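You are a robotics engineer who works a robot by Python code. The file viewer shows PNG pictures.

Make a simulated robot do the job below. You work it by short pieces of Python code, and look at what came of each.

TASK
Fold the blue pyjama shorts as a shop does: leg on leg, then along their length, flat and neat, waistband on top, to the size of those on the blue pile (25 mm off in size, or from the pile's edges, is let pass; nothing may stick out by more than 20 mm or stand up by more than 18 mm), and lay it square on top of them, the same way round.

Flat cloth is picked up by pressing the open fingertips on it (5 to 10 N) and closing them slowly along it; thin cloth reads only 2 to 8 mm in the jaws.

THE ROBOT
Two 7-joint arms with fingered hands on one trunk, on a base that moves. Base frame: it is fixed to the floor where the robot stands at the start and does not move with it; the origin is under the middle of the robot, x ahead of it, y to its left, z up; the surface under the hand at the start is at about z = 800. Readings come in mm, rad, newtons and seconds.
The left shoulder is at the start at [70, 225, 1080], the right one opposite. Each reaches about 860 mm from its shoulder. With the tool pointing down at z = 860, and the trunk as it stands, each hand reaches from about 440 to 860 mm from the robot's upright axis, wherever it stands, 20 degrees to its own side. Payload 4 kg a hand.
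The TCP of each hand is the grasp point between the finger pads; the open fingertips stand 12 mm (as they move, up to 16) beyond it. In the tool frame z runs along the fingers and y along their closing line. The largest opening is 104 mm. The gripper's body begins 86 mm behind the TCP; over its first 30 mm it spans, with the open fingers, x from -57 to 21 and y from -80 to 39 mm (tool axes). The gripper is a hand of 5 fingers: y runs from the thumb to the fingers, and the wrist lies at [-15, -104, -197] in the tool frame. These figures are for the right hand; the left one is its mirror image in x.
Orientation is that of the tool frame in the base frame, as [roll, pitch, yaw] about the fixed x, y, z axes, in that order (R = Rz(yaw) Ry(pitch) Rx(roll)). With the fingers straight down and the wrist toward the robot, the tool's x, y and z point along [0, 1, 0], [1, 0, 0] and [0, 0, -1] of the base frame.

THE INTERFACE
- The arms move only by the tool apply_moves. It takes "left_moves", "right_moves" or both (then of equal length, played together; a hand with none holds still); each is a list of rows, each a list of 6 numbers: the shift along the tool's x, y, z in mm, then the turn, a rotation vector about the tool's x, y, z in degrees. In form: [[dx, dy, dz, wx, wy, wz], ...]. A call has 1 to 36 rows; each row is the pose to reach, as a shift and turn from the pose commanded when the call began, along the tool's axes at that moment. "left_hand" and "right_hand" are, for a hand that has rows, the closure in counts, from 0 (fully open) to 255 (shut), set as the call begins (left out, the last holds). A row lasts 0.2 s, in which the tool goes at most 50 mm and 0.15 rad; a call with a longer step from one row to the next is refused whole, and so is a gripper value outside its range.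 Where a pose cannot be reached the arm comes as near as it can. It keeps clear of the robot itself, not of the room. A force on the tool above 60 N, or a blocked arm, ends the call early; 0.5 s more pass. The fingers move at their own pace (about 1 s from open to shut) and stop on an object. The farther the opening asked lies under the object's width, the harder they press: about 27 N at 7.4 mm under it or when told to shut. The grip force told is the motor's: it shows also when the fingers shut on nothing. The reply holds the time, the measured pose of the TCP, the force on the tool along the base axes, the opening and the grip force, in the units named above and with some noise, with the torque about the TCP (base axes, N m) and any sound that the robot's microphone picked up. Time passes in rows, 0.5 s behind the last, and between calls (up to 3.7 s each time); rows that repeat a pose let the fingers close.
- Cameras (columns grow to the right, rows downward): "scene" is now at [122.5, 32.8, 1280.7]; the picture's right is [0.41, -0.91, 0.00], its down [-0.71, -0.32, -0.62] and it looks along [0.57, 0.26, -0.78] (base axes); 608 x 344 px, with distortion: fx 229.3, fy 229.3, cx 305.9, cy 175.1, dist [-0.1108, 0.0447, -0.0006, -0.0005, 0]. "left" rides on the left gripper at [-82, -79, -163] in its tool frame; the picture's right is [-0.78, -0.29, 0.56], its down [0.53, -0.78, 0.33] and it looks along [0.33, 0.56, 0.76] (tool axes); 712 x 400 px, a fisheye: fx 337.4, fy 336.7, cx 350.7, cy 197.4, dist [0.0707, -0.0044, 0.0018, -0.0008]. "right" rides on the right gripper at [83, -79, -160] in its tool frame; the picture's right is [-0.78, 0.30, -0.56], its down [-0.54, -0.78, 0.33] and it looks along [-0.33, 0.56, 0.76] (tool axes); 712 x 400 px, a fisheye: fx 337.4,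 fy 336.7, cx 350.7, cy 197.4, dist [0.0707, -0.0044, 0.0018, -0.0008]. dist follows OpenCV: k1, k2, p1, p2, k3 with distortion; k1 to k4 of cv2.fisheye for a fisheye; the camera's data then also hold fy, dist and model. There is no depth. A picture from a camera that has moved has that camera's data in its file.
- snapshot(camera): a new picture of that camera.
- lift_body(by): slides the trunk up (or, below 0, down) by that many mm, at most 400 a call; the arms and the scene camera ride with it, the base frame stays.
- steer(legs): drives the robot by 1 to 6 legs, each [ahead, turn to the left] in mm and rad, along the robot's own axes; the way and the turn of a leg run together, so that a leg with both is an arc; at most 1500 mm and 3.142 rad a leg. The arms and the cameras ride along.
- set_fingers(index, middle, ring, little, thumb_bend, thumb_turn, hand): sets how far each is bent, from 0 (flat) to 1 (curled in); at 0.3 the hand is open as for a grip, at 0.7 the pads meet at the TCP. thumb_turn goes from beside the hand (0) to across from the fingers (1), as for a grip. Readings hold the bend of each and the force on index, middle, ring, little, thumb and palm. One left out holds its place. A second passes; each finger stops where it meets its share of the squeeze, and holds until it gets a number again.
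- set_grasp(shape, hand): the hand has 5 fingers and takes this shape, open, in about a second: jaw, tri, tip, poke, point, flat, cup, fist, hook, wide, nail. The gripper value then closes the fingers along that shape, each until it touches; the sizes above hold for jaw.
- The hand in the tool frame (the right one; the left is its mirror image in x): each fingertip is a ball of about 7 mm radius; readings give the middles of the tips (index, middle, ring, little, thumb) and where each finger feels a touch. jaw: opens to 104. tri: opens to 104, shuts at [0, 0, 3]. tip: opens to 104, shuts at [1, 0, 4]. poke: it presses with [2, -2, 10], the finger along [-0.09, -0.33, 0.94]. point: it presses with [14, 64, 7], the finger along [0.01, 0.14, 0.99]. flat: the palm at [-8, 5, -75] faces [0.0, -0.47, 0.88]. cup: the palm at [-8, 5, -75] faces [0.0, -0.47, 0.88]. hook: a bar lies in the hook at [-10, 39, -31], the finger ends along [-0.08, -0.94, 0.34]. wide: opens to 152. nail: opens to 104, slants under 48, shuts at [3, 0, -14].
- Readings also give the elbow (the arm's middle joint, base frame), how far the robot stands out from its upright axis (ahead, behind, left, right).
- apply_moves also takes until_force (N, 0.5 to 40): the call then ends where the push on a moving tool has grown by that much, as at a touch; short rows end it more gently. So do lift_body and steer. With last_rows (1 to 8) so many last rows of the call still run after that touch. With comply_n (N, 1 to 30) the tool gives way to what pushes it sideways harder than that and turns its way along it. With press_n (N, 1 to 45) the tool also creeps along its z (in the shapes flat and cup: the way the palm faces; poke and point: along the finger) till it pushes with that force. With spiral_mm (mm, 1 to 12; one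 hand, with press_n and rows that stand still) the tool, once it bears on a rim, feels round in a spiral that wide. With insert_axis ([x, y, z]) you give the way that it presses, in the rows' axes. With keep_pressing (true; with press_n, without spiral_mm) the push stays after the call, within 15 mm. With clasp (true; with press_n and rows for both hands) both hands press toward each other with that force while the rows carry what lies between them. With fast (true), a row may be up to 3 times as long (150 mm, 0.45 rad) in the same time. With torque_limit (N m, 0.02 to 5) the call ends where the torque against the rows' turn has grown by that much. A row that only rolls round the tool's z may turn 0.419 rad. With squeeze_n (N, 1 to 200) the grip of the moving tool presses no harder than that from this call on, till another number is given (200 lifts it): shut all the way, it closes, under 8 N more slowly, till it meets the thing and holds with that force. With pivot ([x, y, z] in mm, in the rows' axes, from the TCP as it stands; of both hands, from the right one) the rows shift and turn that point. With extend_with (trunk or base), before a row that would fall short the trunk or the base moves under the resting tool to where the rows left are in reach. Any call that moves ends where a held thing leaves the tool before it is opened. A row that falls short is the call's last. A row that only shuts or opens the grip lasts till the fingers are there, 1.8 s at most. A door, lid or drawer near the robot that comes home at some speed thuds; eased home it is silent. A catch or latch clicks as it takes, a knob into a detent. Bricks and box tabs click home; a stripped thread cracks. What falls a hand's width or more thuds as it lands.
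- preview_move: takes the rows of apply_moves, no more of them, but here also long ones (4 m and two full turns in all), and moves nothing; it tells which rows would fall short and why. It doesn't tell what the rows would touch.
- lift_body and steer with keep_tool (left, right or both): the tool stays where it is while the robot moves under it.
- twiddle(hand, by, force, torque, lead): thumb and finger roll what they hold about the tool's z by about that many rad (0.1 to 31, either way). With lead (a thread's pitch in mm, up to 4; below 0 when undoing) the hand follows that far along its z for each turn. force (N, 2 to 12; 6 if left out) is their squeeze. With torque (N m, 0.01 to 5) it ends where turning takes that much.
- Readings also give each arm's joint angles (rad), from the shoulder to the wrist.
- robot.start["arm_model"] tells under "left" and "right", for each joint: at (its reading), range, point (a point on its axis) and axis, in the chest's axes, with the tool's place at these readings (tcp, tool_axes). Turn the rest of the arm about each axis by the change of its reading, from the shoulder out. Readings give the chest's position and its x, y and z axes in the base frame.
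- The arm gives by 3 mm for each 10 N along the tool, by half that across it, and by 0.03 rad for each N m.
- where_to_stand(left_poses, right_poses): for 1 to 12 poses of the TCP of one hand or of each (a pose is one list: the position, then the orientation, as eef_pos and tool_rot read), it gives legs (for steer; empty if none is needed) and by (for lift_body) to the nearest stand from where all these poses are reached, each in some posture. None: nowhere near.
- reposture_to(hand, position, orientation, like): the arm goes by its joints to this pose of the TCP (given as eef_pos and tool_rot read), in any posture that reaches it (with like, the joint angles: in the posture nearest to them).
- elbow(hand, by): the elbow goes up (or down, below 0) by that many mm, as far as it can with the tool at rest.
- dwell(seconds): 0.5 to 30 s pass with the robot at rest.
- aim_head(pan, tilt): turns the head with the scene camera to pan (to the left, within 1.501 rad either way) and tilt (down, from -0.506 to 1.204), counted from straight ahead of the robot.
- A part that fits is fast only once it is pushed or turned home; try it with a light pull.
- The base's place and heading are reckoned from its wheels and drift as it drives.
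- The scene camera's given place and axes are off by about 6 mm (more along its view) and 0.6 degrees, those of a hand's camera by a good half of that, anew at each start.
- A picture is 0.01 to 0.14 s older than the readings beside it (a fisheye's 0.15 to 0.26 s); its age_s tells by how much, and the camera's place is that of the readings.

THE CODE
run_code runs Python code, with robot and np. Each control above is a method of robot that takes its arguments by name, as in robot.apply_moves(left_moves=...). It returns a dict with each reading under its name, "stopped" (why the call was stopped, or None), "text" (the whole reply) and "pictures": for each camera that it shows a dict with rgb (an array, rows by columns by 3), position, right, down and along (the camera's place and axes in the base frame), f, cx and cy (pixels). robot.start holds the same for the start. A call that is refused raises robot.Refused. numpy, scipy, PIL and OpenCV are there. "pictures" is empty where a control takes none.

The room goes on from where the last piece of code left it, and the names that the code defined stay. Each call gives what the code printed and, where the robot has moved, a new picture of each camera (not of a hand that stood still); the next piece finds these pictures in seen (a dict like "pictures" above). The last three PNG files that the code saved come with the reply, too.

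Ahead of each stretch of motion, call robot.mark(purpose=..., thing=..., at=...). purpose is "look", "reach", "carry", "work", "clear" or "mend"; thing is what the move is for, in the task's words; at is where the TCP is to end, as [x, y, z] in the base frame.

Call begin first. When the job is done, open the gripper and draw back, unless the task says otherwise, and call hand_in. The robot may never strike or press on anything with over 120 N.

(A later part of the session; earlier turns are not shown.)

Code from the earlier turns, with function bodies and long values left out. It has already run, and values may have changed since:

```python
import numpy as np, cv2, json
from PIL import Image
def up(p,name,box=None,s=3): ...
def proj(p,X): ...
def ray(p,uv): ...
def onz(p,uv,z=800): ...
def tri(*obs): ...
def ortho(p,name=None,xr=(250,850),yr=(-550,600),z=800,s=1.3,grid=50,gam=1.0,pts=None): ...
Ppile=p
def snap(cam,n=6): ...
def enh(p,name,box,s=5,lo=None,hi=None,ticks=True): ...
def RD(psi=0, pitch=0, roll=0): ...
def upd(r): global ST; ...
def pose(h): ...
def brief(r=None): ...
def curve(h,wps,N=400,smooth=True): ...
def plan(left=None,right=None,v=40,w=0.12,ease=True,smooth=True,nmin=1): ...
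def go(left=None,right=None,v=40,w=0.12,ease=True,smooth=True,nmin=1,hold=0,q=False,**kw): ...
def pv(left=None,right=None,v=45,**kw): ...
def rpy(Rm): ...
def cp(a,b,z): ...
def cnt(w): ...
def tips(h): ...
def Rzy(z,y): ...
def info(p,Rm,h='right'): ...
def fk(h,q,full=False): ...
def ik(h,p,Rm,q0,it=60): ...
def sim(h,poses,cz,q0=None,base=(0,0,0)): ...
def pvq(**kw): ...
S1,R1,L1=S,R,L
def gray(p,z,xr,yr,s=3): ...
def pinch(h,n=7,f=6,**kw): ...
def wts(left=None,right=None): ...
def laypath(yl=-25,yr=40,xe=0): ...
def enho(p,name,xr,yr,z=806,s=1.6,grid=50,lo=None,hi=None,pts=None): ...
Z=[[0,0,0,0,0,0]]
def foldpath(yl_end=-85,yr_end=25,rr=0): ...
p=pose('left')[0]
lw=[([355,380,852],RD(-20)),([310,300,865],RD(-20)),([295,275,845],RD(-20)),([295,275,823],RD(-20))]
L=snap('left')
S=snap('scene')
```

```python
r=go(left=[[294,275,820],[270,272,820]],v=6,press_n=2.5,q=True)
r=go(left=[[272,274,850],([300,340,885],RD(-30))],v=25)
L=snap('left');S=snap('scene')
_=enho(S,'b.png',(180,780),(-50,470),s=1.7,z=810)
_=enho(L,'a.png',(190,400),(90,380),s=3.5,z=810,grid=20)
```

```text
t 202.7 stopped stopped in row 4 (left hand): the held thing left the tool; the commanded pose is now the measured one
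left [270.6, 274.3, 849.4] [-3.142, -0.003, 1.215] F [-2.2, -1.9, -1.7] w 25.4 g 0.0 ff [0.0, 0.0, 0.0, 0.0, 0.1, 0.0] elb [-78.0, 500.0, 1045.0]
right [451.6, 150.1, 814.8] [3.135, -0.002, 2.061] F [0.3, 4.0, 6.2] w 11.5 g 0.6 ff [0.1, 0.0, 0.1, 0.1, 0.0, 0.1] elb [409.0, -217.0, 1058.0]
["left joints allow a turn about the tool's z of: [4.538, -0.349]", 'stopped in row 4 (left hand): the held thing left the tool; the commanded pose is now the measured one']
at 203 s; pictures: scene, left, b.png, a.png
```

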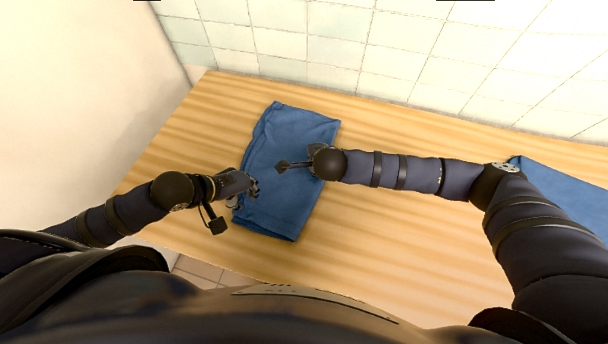

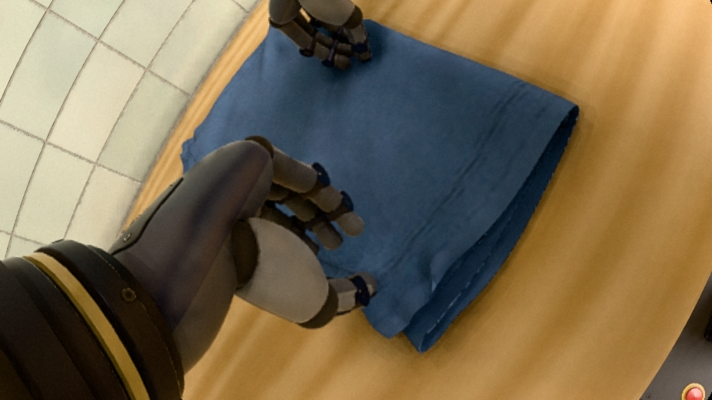

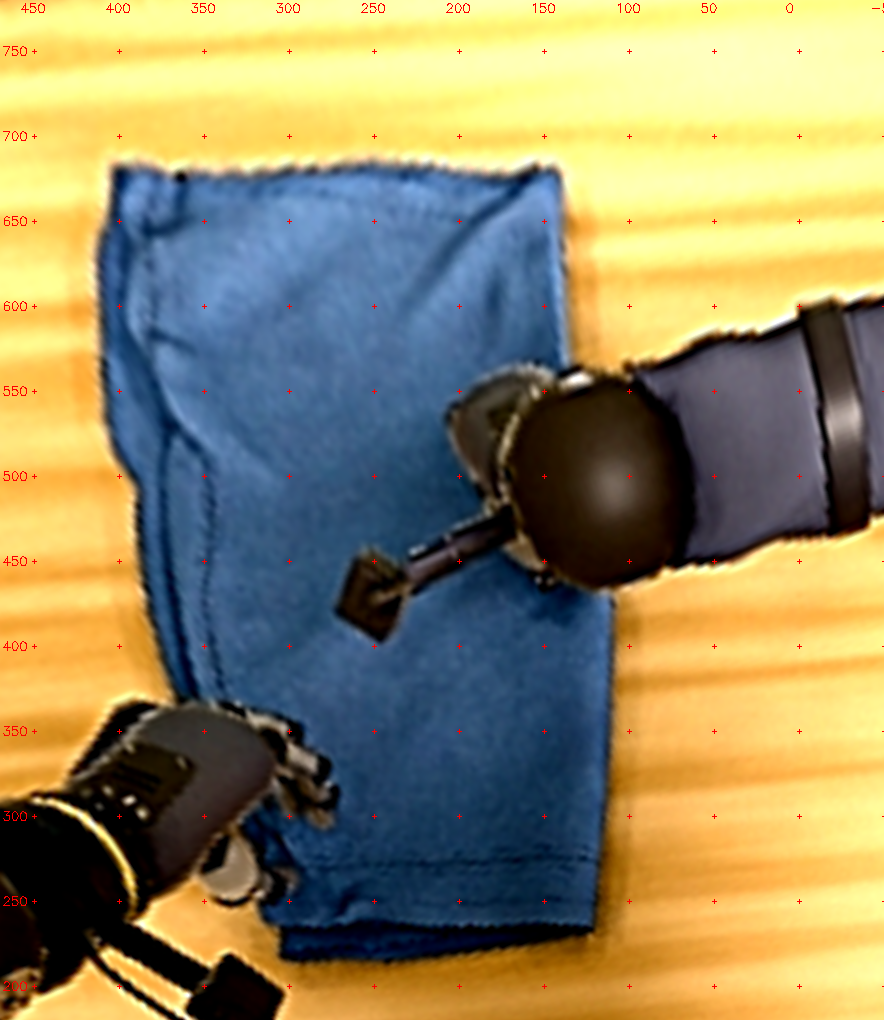

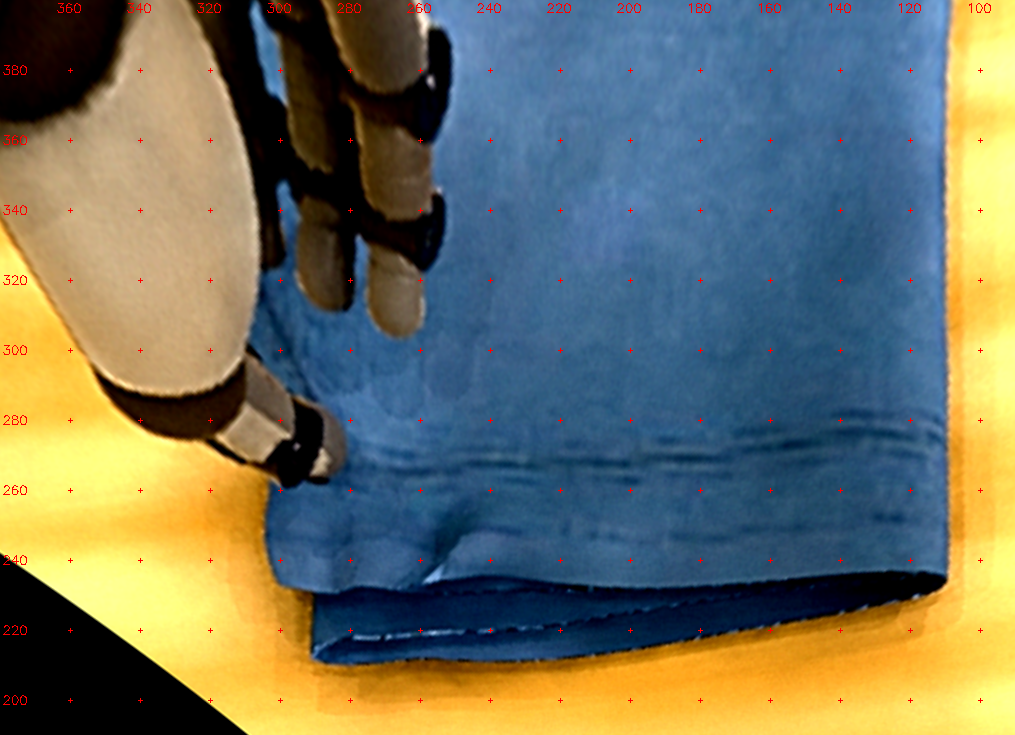

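```python
lw=[([330,350,890],RD(-22)),([520,410,880],RD(-15)),([568,404,845],RD(-12)),([568,404,819],RD(-12))]
rw=[([450,150,850],RD(30)),([350,215,870],RD(52)),([290,270,845],RD(62)),([290,270,823],RD(62))]
pvq(left=lw,right=rw,v=32)
pvq(left=lw+[[568,404,813]],right=rw+[[265,261,820]],v=32)
```

```text
14 ['every row is in reach']
15 ['every row is in reach']
at 203 s; pictures: scene
```

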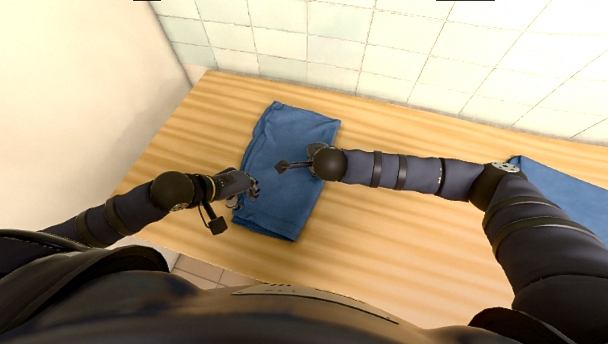

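```python
robot.mark(purpose='work',thing='blue pyjama shorts, squaring the upper waist corner on the lower',at=[266,261,820])
r=go(left=lw,right=rw,v=32,left_hand=cnt(4),right_hand=cnt(24))
if r['stopped']: raise SystemExit
r=upd(robot.apply_moves(left_moves=Z*3,press_n=6,keep_pressing=True))
p=pose('right')[0]
r=go(right=[[p[0],p[1],821],[p[0]-22,p[1]-8,821]],v=6,press_n=2.5)
R=snap('right');S=snap('scene')
_=enho(S,'b.png',(180,780),(-50,470),s=1.7,z=810)
_=enho(R,'a.png',(190,400),(130,420),s=3.5,z=810,grid=20)
```

```text
t 206.0 stopped None
left [569.4, 403.6, 817.9] [-3.138, 0.005, 1.354] F [-0.6, -1.5, 0.7] w 3.8 g 0.0 ff [0.1, 0.0, 0.1, 0.1, 0.1, 0.0] elb [161.0, 443.1, 1009.0]
right [290.0, 269.8, 819.5] [-3.129, -0.002, 2.651] F [-0.4, 0.1, -1.3] w 22.3 g 0.0 ff [0.0, 0.1, 0.0, 0.1, 0.1, 0.1] elb [392.0, -105.0, 1056.0]
["left joints allow a turn about the tool's z of: [1.047, -2.269]", "right joints allow a turn about the tool's z of: [0.873, -0.698]"]
t 208.8 stopped None
left [569.6, 403.2, 813.0] [3.14, 0.005, 1.356] F [-1.6, -0.1, 5.9] w 4.7 g 0.1 ff [0.0, 0.0, 0.0, 0.1, 0.0, 0.1] elb [161.0, 441.0, 1007.0]
right [269.0, 261.7, 815.7] [-3.135, 0.0, 2.651] F [3.5, 2.9, 3.2] w 25.4 g 0.0 ff [0.1, 0.0, 0.1, 0.1, 0.0, 0.0] elb [387.0, -104.0, 1048.0]
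["right joints allow a turn about the tool's z of: [0.873, -0.873]"]
at 209 s; pictures: scene, right, left, b.png, a.png
```

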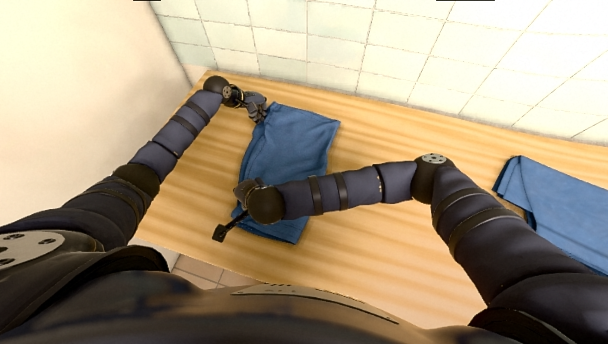

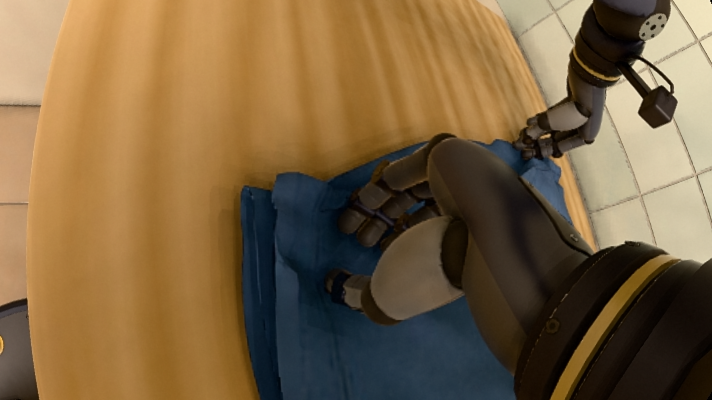

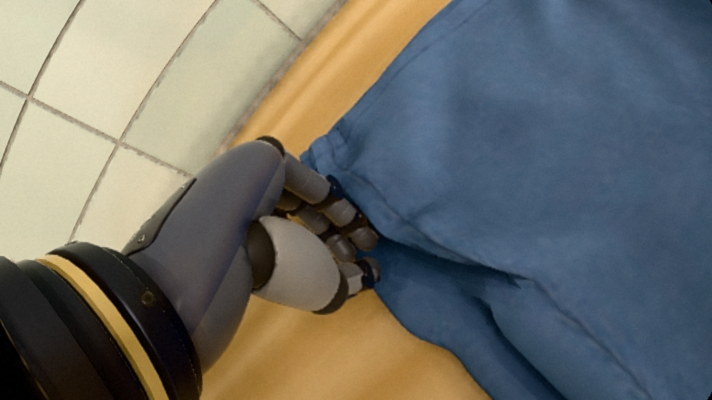

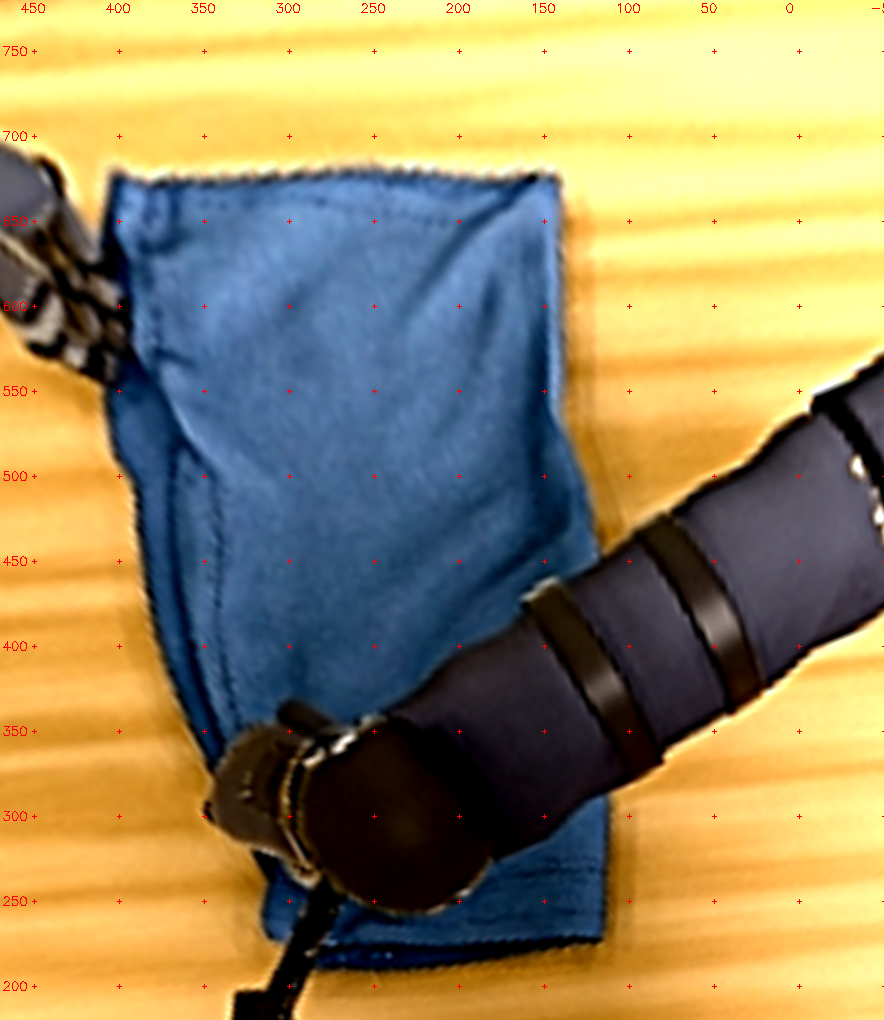

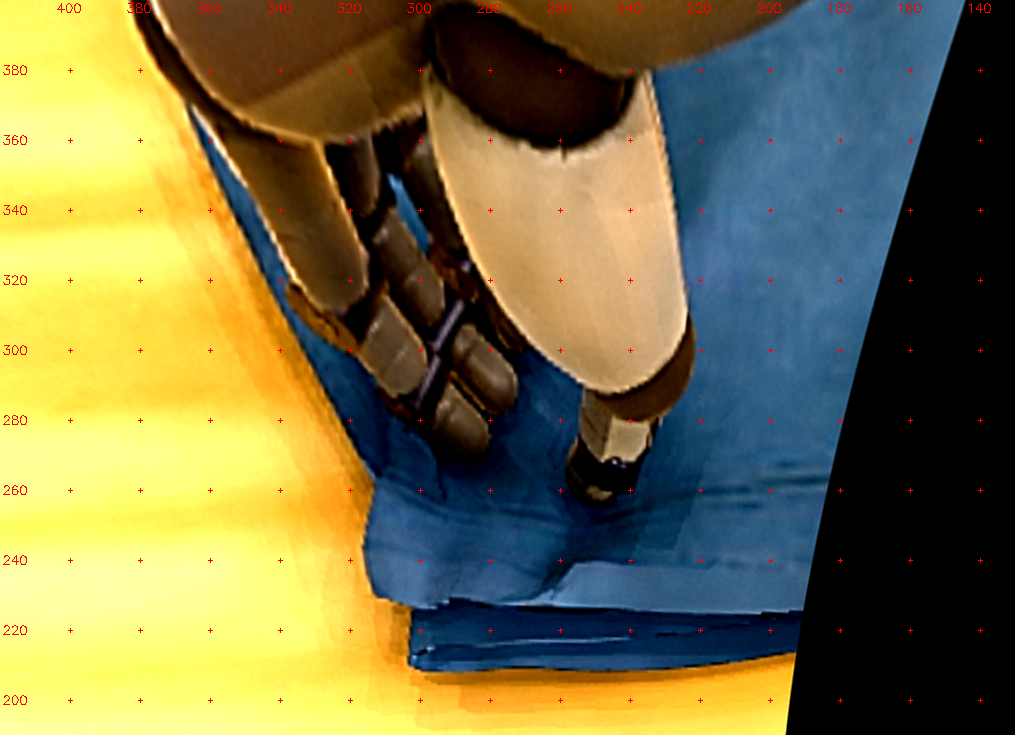

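```python
robot.mark(purpose='reach',thing='both ends of the cross fold of the blue pyjama shorts',at=[492,152,818])
lw=[([569,405,845],RD(-13)),([510,420,875],RD(-15))]
rw=[([272,260,852],RD(60)),([440,95,880],RD(22))]
r=go(left=lw,right=rw,v=32,left_hand=cnt(56),right_hand=cnt(56))
S=snap('scene',10);L=snap('left');R=snap('right'); S7,L7,R7=S,L,R
_=enho(S,'a.png',(180,740),(30,480),s=1.9,z=812)
a=enho(L,None,(380,700),(230,440),z=812,s=3,grid=20);b=enho(R,None,(380,700),(80,290),z=812,s=3,grid=20)
Image.fromarray(np.hstack([a,b])).save('b.png')
```

```text
t 211.3 stopped None
left [509.7, 419.7, 871.8] [-3.138, -0.01, 1.313] F [-0.7, -0.7, -0.7] w 56.5 g 0.0 ff [0.1, 0.0, 0.0, 0.1, 0.1, 0.0] elb [106.0, 484.0, 1023.0]
right [439.6, 94.1, 877.3] [-3.136, -0.005, 1.96] F [-1.0, 1.4, -0.7] w 56.3 g 0.1 ff [0.0, 0.0, 0.0, 0.0, 0.0, 0.0] elb [412.0, -264.0, 1074.0]
["left joints allow a turn about the tool's z of: [1.745, -1.92]", "right joints allow a turn about the tool's z of: [5.061, -1.047]"]
at 211 s; pictures: scene, right, left, a.png, b.png
```

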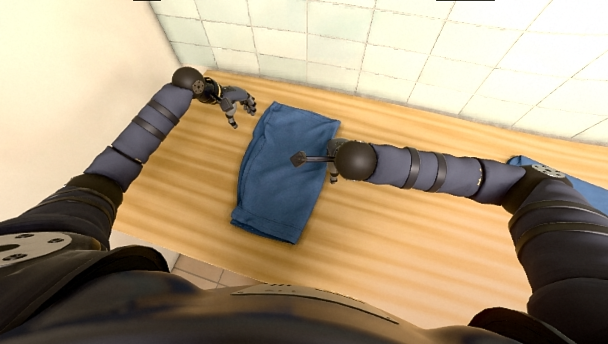

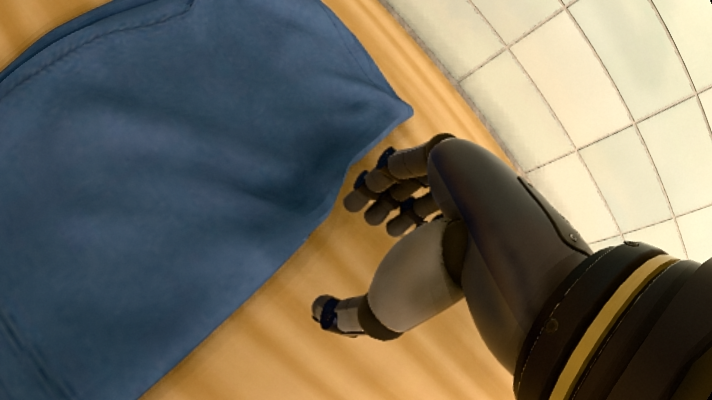

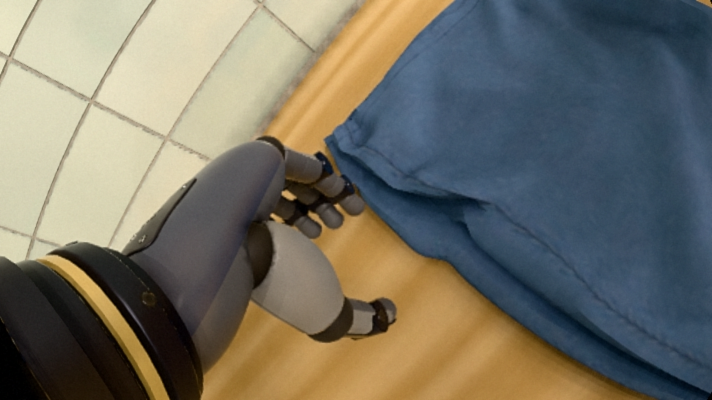

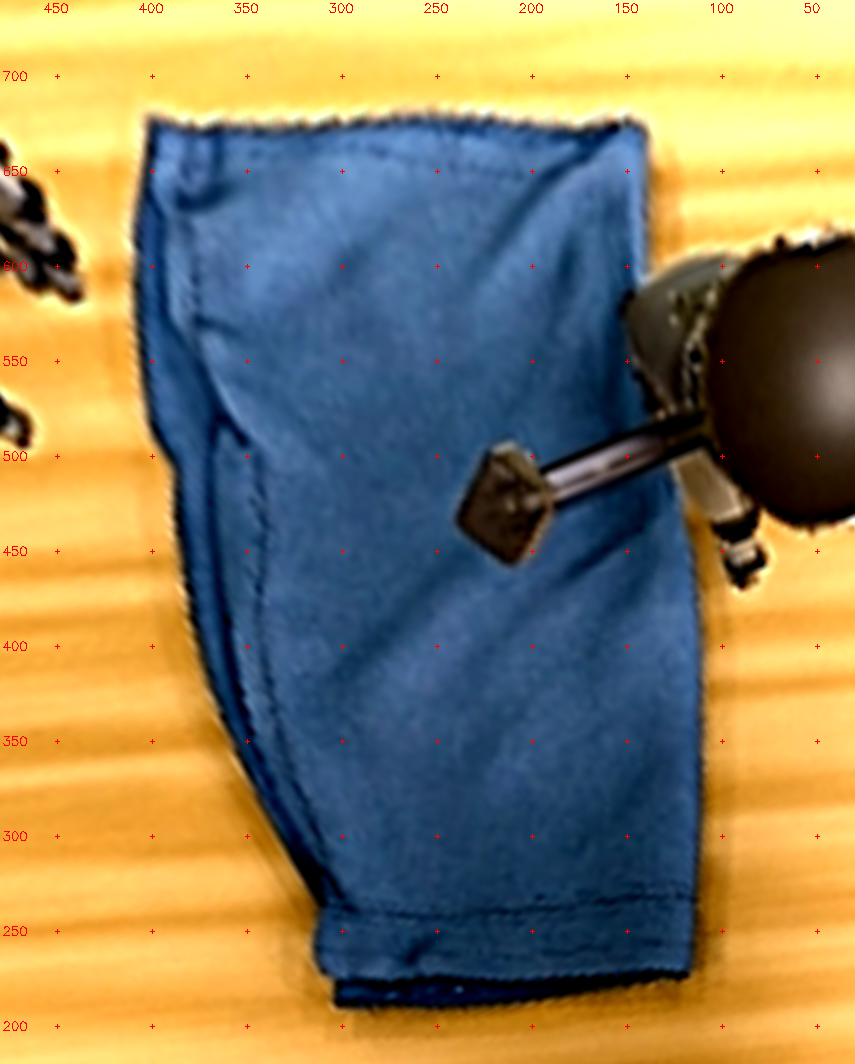

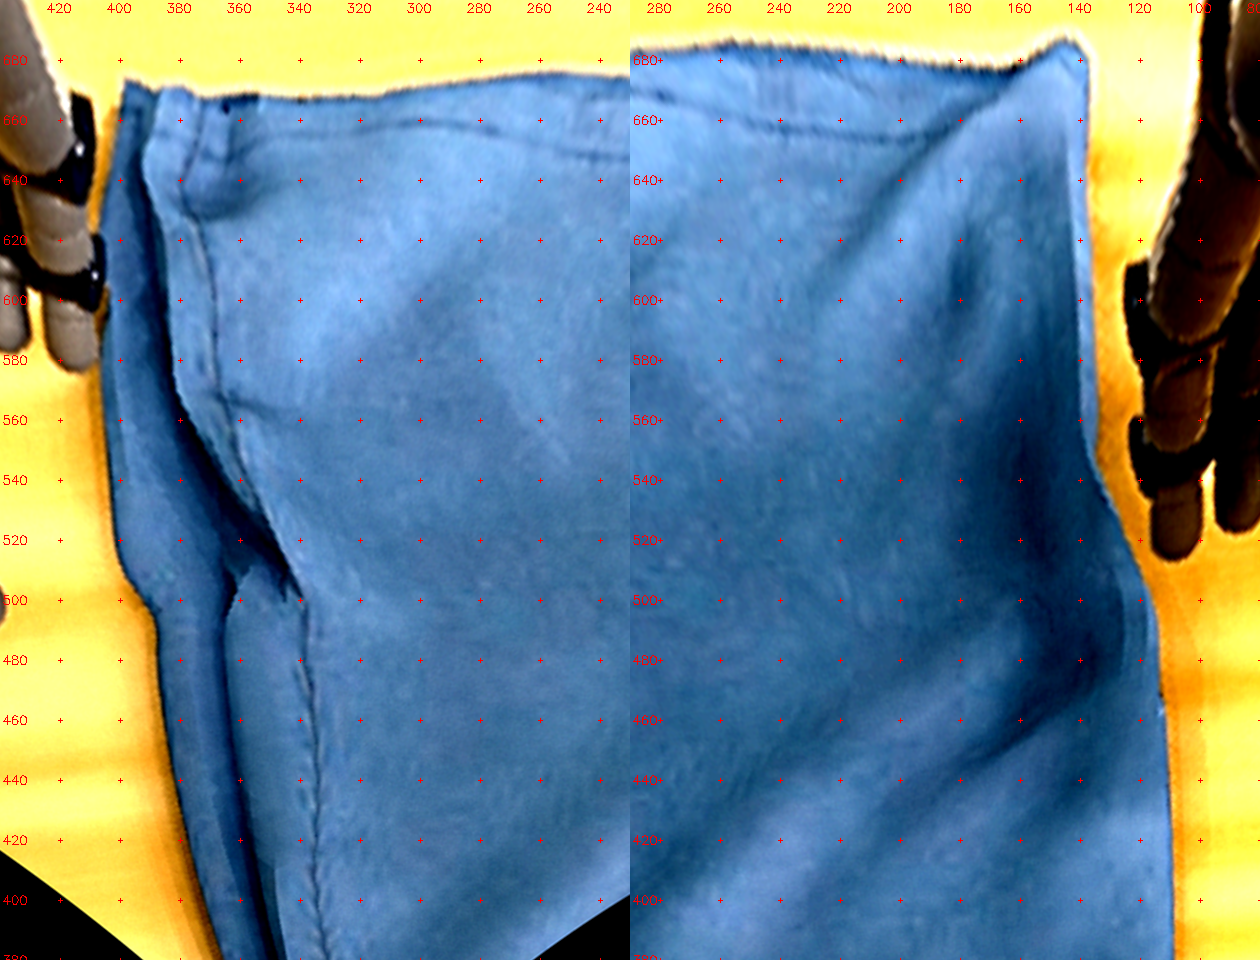

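```python
RL=RD(-9,0,-5); RR=RD(9,0,5)
lw=[([492,360,860],RL),([488,340,840],RL),([488,340,822],RL)]
rw=[([482,135,865],RR),([491,152,845],RR),([491,152,822],RR)]
pvq(left=lw,right=rw,v=25)
pvq(left=lw+[[488,340,1000],[470,300,1170]],right=rw+[[491,152,1000],[473,112,1170]],v=35)
print('other table',onz(Ppile,[(557,120),(505,90),(607,90)],790).round())
print('our front edge',onz(Ppile,[(435,219),(345,290)],800).round(), 'far right corner',onz(Ppile,(375,44),800).round(),onz(S1,[(560,151),(607,224)],800).round())
O=np.array([703,-729.]);ua=np.array([.21,.978]);aa=np.array([.978,-.21])
def pl(a,u,z): return list(O+a*aa+u*ua)+[z]
for B in((30,-420,-14),(35,-470,-12)):
    print(B)
    sim('left',[(pl(-290,228,1130),RD(-21,0,-5)),(pl(-140,228,990),RD(-21,0,-5)),(pl(10,228,850),RD(-21,0,-5))],1220,None,B)
    sim('right',[(pl(-290,40,1130),RD(-3,0,5)),(pl(-140,40,990),RD(-3,0,5)),(pl(10,40,850),RD(-3,0,5))],1220,None,B)
```

```text
6 ['every row is in reach']
15 ['every row is in reach']
other table [[  264. -1060.   790.]
 [  459. -1062.   790.]
 [  290. -1375.   790.]]
our front edge [[ 181. -397.  800.]
 [ 148. -131.  800.]] far right corner [ 957. -796.  800.] [[ 945. -797.  800.]
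 [ 639. -827.  800.]]
(30, -420, -14)
left [ 467. -445. 1130.] err 0 0.0 [ 1.68  0.72 -1.28  2.3   1.24 -1.63  1.44]
left [ 614. -477.  990.] err 0 0.0 [ 1.41  0.65 -1.47  1.83  0.9  -1.23  1.16]
left [ 761. -508.  850.] err 0 0.0 [ 1.23  0.28 -1.48  0.9   0.98 -0.78  0.7 ]
right [ 428. -629. 1130.] err 0 0.0 [ 1.71  0.84 -1.31  2.3  -1.86  1.51 -1.85]
right [ 574. -660.  990.] err 0 0.0 [ 1.49  0.7  -1.57  1.81 -2.15  1.1  -2.06]
right [ 721. -692.  850.] err 0 0.0 [ 1.33  0.27 -1.71  0.84 -1.89  0.65 -2.55]
(35, -470, -12)
left [ 467. -445. 1130.] err 0 0.0 [ 1.6   0.84 -1.17  2.37  1.27 -1.63  1.34]
left [ 614. -477.  990.] err 0 0.0 [ 1.33  0.74 -1.38  1.9   0.91 -1.23  1.07]
left [ 761. -508.  850.] err 0 0.0 [ 1.19  0.37 -1.42  1.    0.96 -0.8   0.65]
right [ 428. -629. 1130.] err 0 0.0 [ 1.79  0.73 -1.39  2.33 -1.85  1.55 -1.66]
right [ 574. -660.  990.] err 0 0.0 [ 1.54  0.64 -1.64  1.86 -2.19  1.15 -1.89]
right [ 721. -692.  850.] err 0 0.0 [ 1.35  0.28 -1.76  0.97 -2.03  0.69 -2.31]
at 211 s; pictures: scene
```

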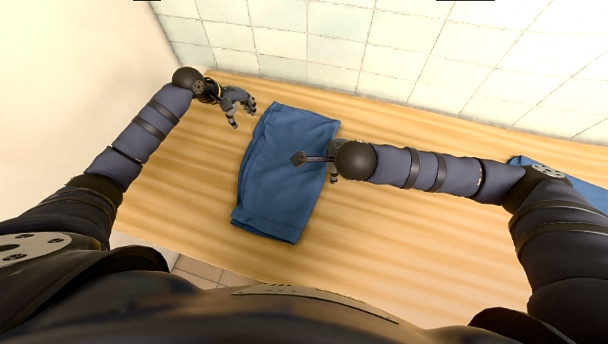

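```python
r=go(left=lw,right=rw,v=22,left_hand=cnt(52),right_hand=cnt(52))
r=upd(robot.apply_moves(left_moves=Z*4,right_moves=Z*4,press_n=7)); brief(r)
r=upd(robot.apply_moves(left_moves=Z*8,right_moves=Z*8,left_hand=255,right_hand=255,press_n=7)); brief(r)
print(r['left_fingertips'],r['right_fingertips'])
L=snap('left',3);R=snap('right',3);S=snap('scene')
enh(L,'a.png',(270,120,560,400),3.4,lo=5,hi=130); enh(R,'b.png',(150,120,440,400),3.4,lo=5,hi=140)
_=enho(S,'c.png',(180,740),(30,480),s=1.7,z=812)
```

```text
t 213.0 stopped None
left [488.0, 339.1, 821.5] [3.138, 0.094, 1.41] F [-1.5, 0.5, -0.1] w 51.8 g 0.1 ff [0.0, 0.0, 0.0, 0.0, 0.1, 0.0] elb [88.0, 457.0, 986.0]
right [491.5, 153.1, 821.5] [3.142, -0.082, 1.721] F [-2.9, 0.2, 0.1] w 51.8 g 0.1 ff [0.0, 0.0, 0.0, 0.0, 0.1, 0.0] elb [412.0, -200.0, 1061.1]
["left joints allow a turn about the tool's z of: [2.793, -2.094]", "right joints allow a turn about the tool's z of: [2.443, -1.222]"]
t 214.2 stopped None
left [487.7, 338.8, 816.3] [3.135, 0.093, 1.41] F [-0.4, -0.3, 3.4] w 51.8 g 0.0 ff [0.0, 0.0, 0.1, 0.1, 0.0, 0.0] elb [87.0, 455.0, 985.0]
right [491.3, 152.9, 815.6] [3.138, -0.082, 1.721] F [0.6, -0.2, 5.3] w 52.0 g 0.0 ff [0.0, 0.0, 0.0, 0.1, 0.0, 0.0] elb [410.0, -200.0, 1059.0]
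["left joints allow a turn about the tool's z of: [2.793, -2.269]", "right joints allow a turn about the tool's z of: [2.094, -1.222]"]
t 216.7 stopped None
left [488.8, 337.7, 817.0] [3.131, 0.091, 1.408] F [2.0, -1.6, 9.1] w 0.4 g 18.1 ff [0.0, 0.0, 0.1, 0.0, 0.0, 0.0] elb [88.0, 455.0, 984.0]
right [491.2, 154.0, 815.2] [3.131, -0.087, 1.725] F [-0.7, 0.8, 6.1] w 9.4 g 27.5 ff [0.0, 0.1, 0.0, 0.1, 0.0, 0.1] elb [410.0, -199.0, 1058.0]
["left joints allow a turn about the tool's z of: [2.793, -2.269]", "right joints allow a turn about the tool's z of: [2.094, -1.222]"]
[[-6.7, -0.8, 3.6], [11.8, 3.0, 5.1], [28.3, 2.9, 0.3], [42.2, 2.4, -13.0], [-1.2, -20.1, 3.8]] [[5.9, 0.6, 2.0], [-10.6, 9.1, 3.2], [-27.6, 0.1, 0.2], [-43.9, 4.3, -13.1], [1.7, -18.9, 3.1]]
at 217 s; pictures: scene, right, left, a.png, b.png, c.png
```

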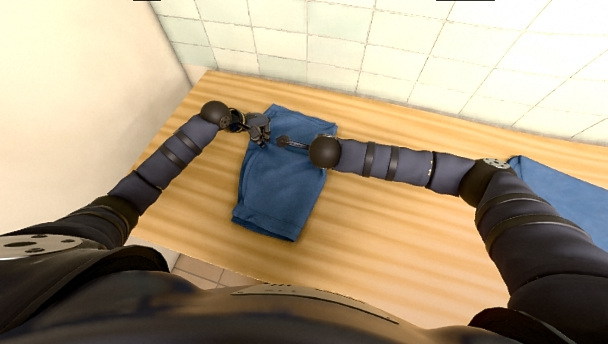

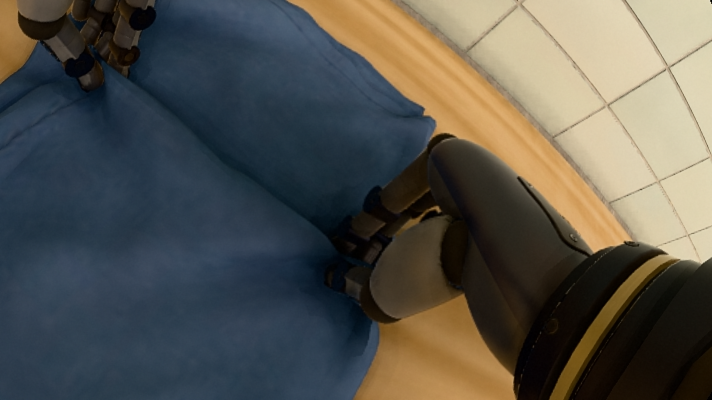

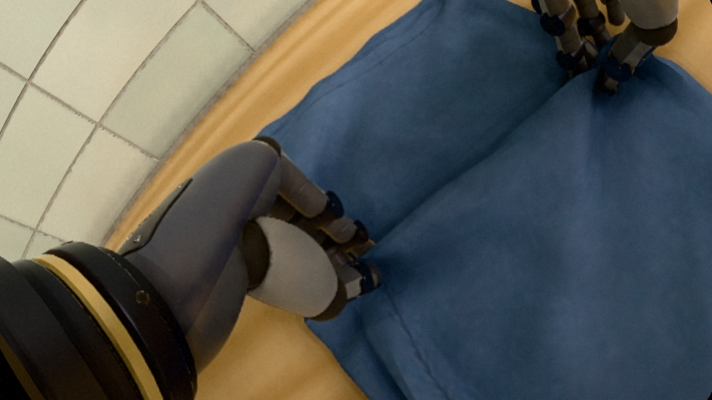

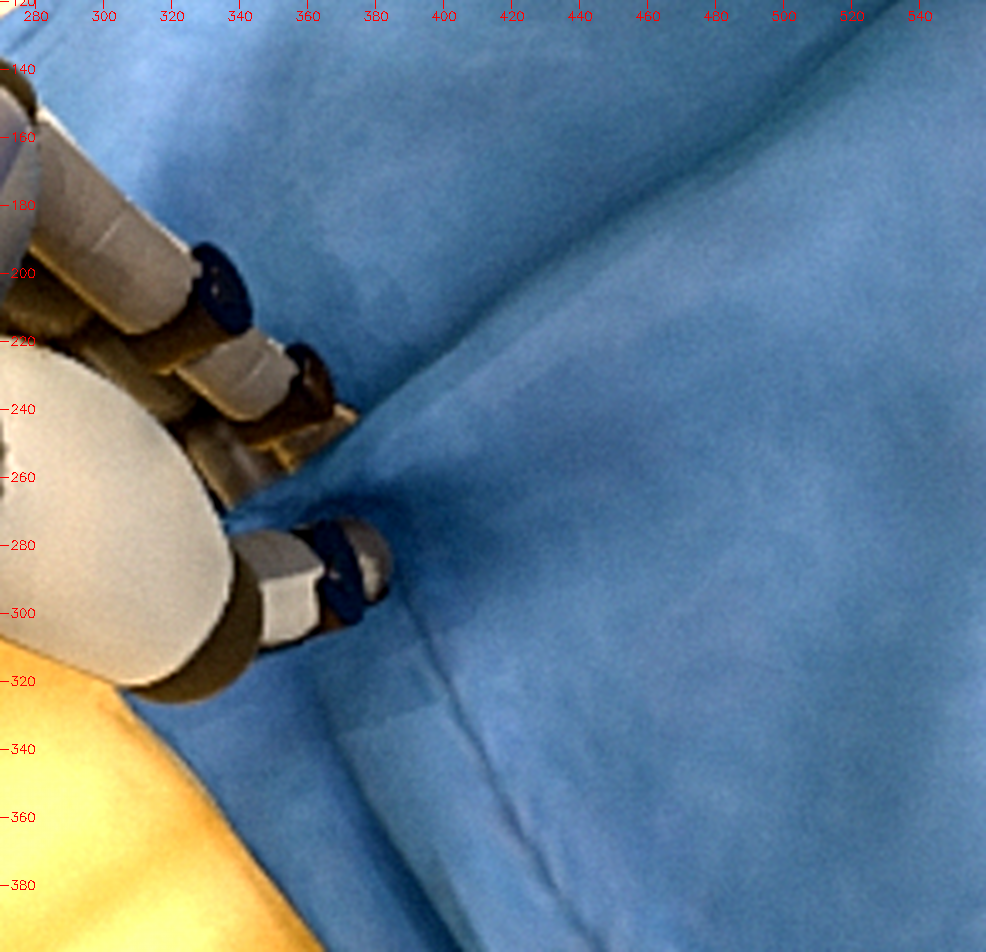

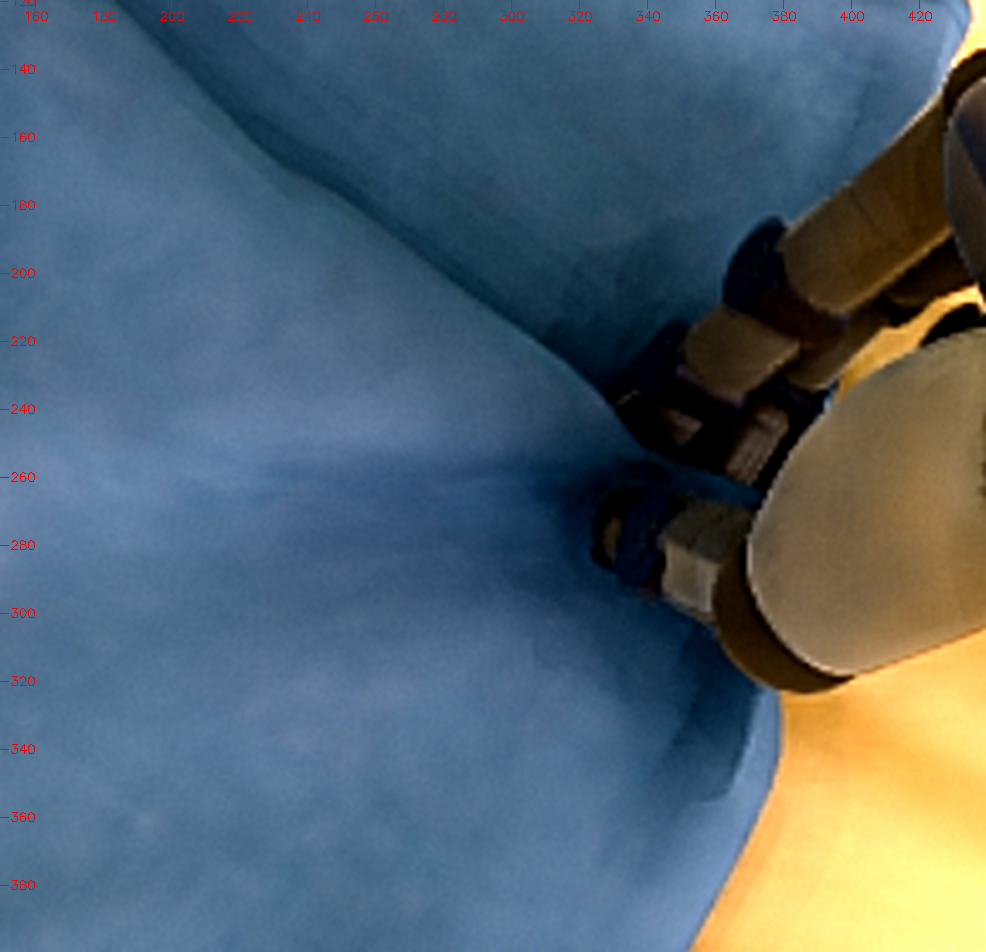

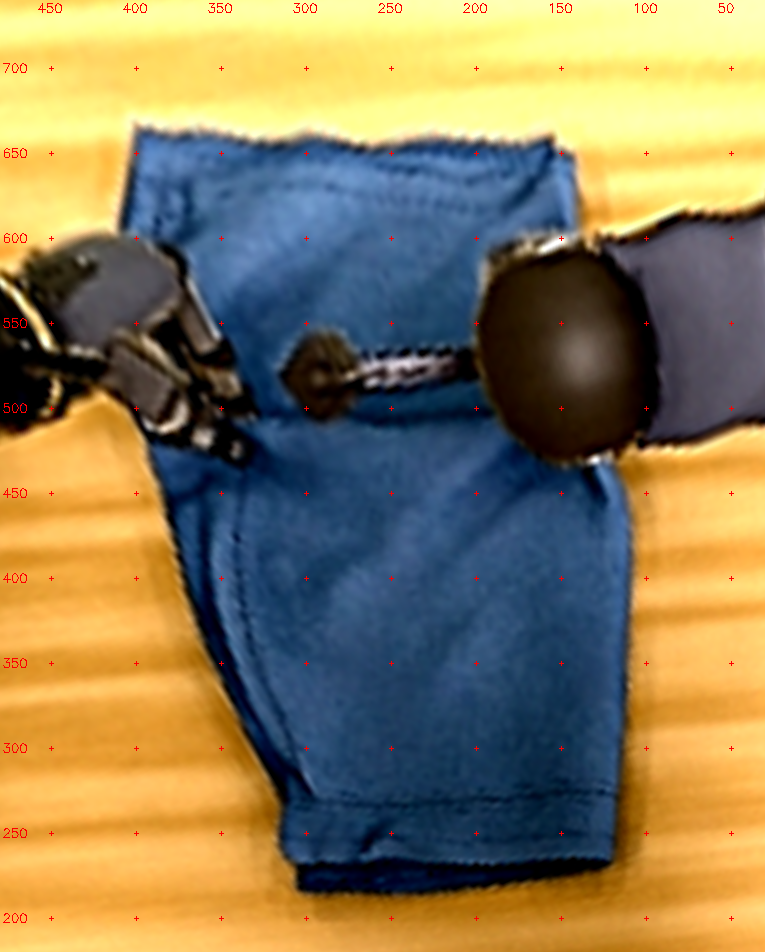

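```python
robot.mark(purpose='work',thing='blue pyjama shorts, folding them along their length by lifting at the fold',at=[473,112,1170])
r=go(left=[[487,339,890]],right=[[489,153,890]],v=12)
print(r['left_fingertips'],r['right_fingertips'])
L=snap('left',3);R=snap('right',3);S=snap('scene')
enh(L,'a.png',(230,80,600,400),3,lo=5,hi=130); enh(R,'b.png',(0,0,460,400),2.4,lo=5,hi=140)
enh(S,'c.png',(200,80,380,250),5)
```

```text
t 219.6 stopped None
left [486.7, 339.9, 885.0] [3.138, 0.094, 1.41] F [-2.2, -2.9, -1.3] w 0.0 g 27.0 ff [0.0, 0.0, 0.0, 0.0, 0.0, 0.1] elb [98.0, 471.0, 1004.0]
right [489.5, 152.5, 885.7] [3.136, -0.086, 1.723] F [0.0, 2.4, -1.4] w 0.0 g 27.3 ff [0.0, 0.1, 0.0, 0.0, 0.1, 0.0] elb [426.0, -203.0, 1091.0]
["left joints allow a turn about the tool's z of: [3.142, -1.396]", "right joints allow a turn about the tool's z of: [5.411, -1.222]"]
[[-6.2, 1.5, 3.3], [11.1, 0.8, 2.5], [27.6, -5.5, -2.4], [42.2, 2.4, -13.0], [-1.8, -12.8, 2.9]] [[5.7, 0.9, 3.8], [-12.8, 1.8, 3.8], [-27.3, -2.4, -0.3], [-43.2, 1.1, -13.2], [0.9, -14.9, 3.4]]
at 220 s; pictures: scene, right, left, a.png, b.png, c.png
```

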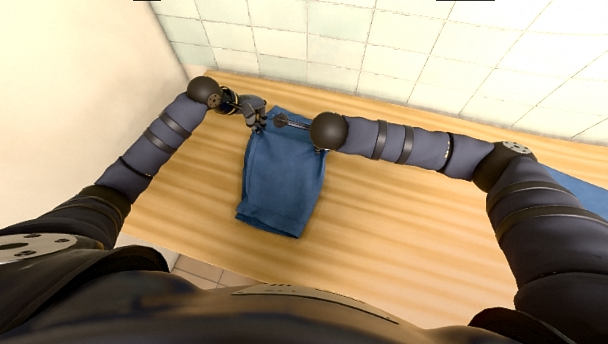

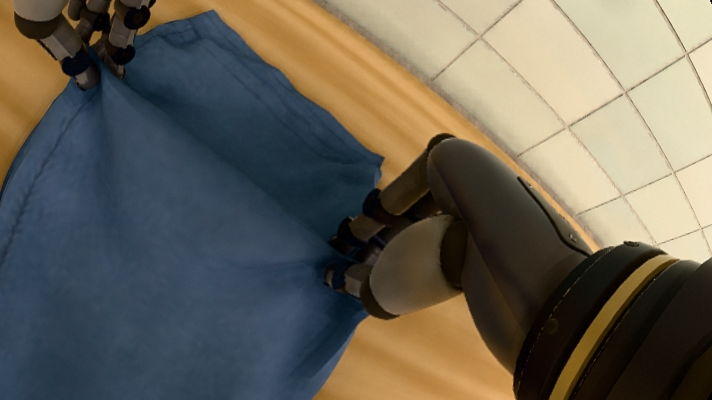

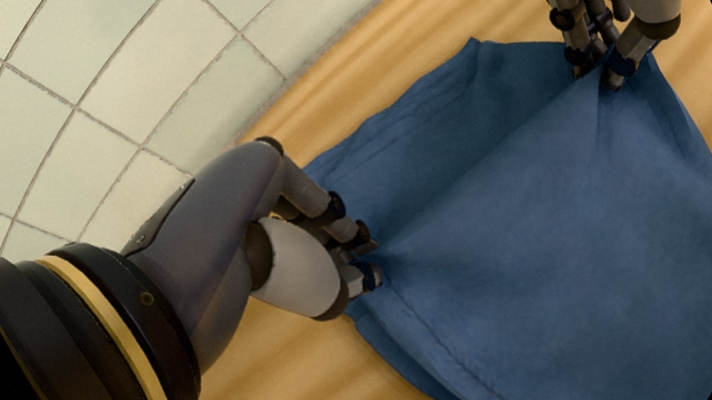

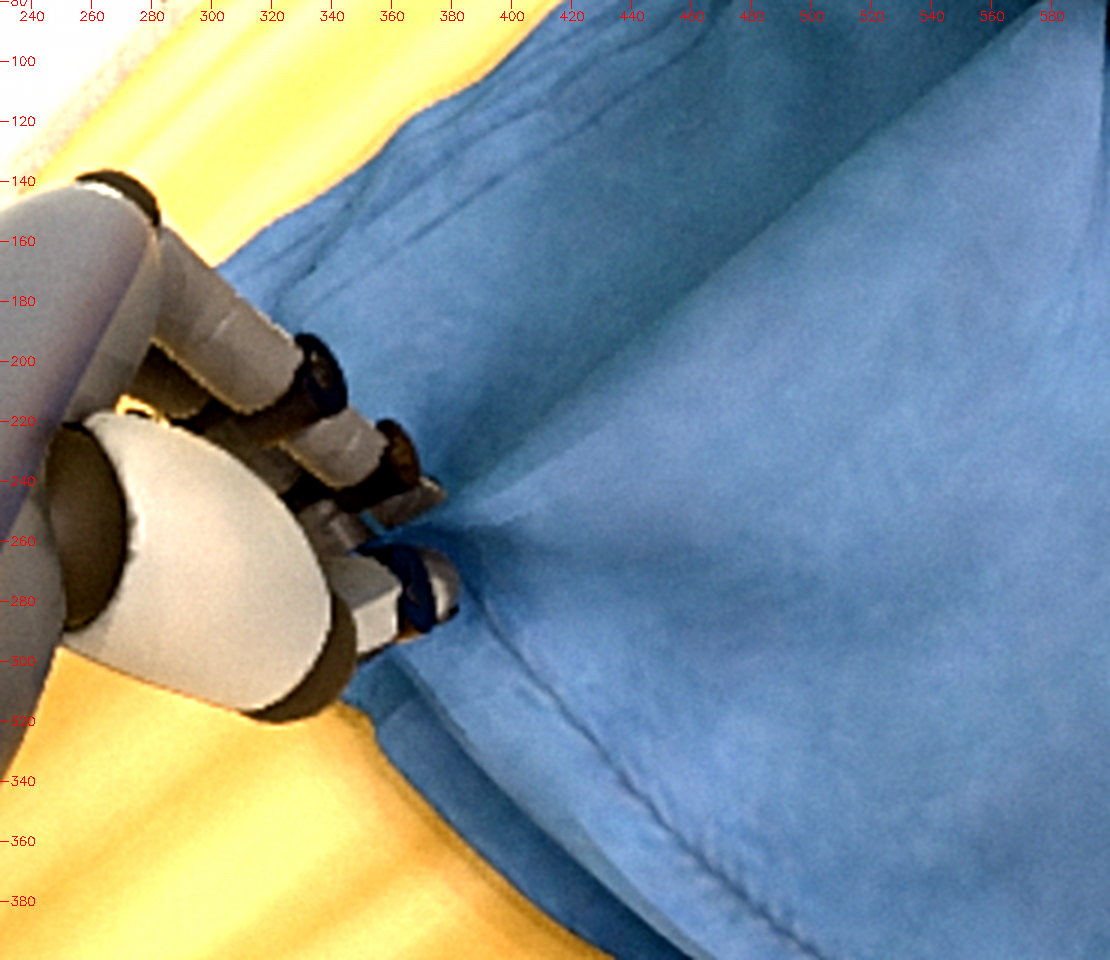

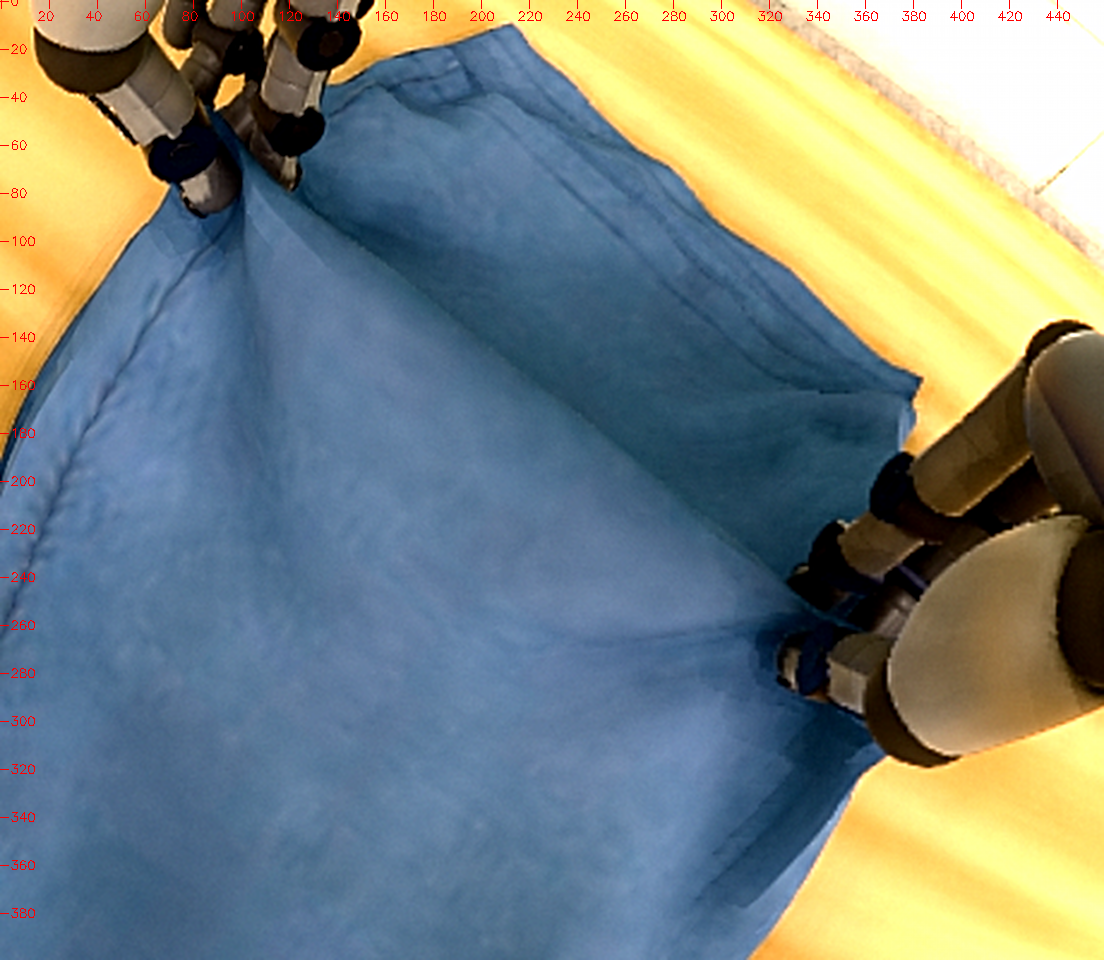

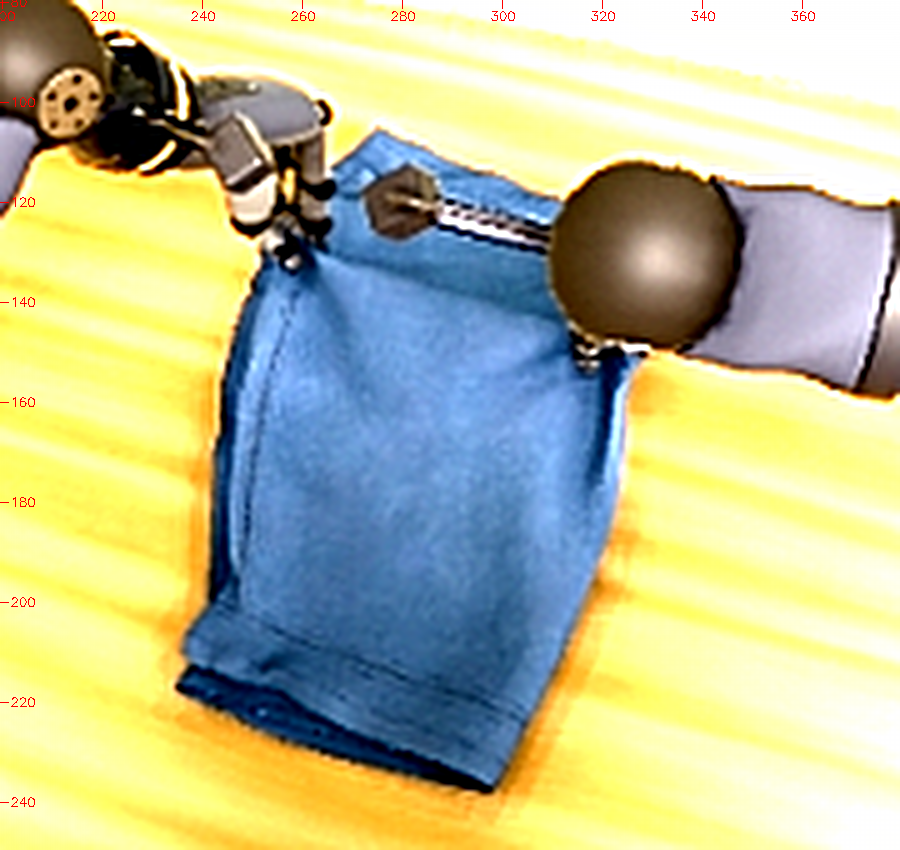

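```python
print(onz(L,[(352,322),(430,395)],806).round(), onz(R,[(212,10),(383,158)],808).round())
print(tri((L,(473,38)),(R,(383,158))))
_=enho(S,'a.png',(180,740),(30,480),s=1.7,z=808)
a=enho(L,None,(340,700),(230,440),z=806,s=2.6,grid=20);b=enho(R,None,(340,700),(80,420),z=808,s=2.6,grid=20)
Image.fromarray(np.hstack([a,b])).save('b.png')
```

```text
[[485. 393. 806.]
 [404. 366. 806.]] [[667. 392. 808.]
 [653. 145. 808.]]
(array([625.7, 152. , 831.5]), [2.4, 2.4])
at 220 s; pictures: a.png, b.png
```

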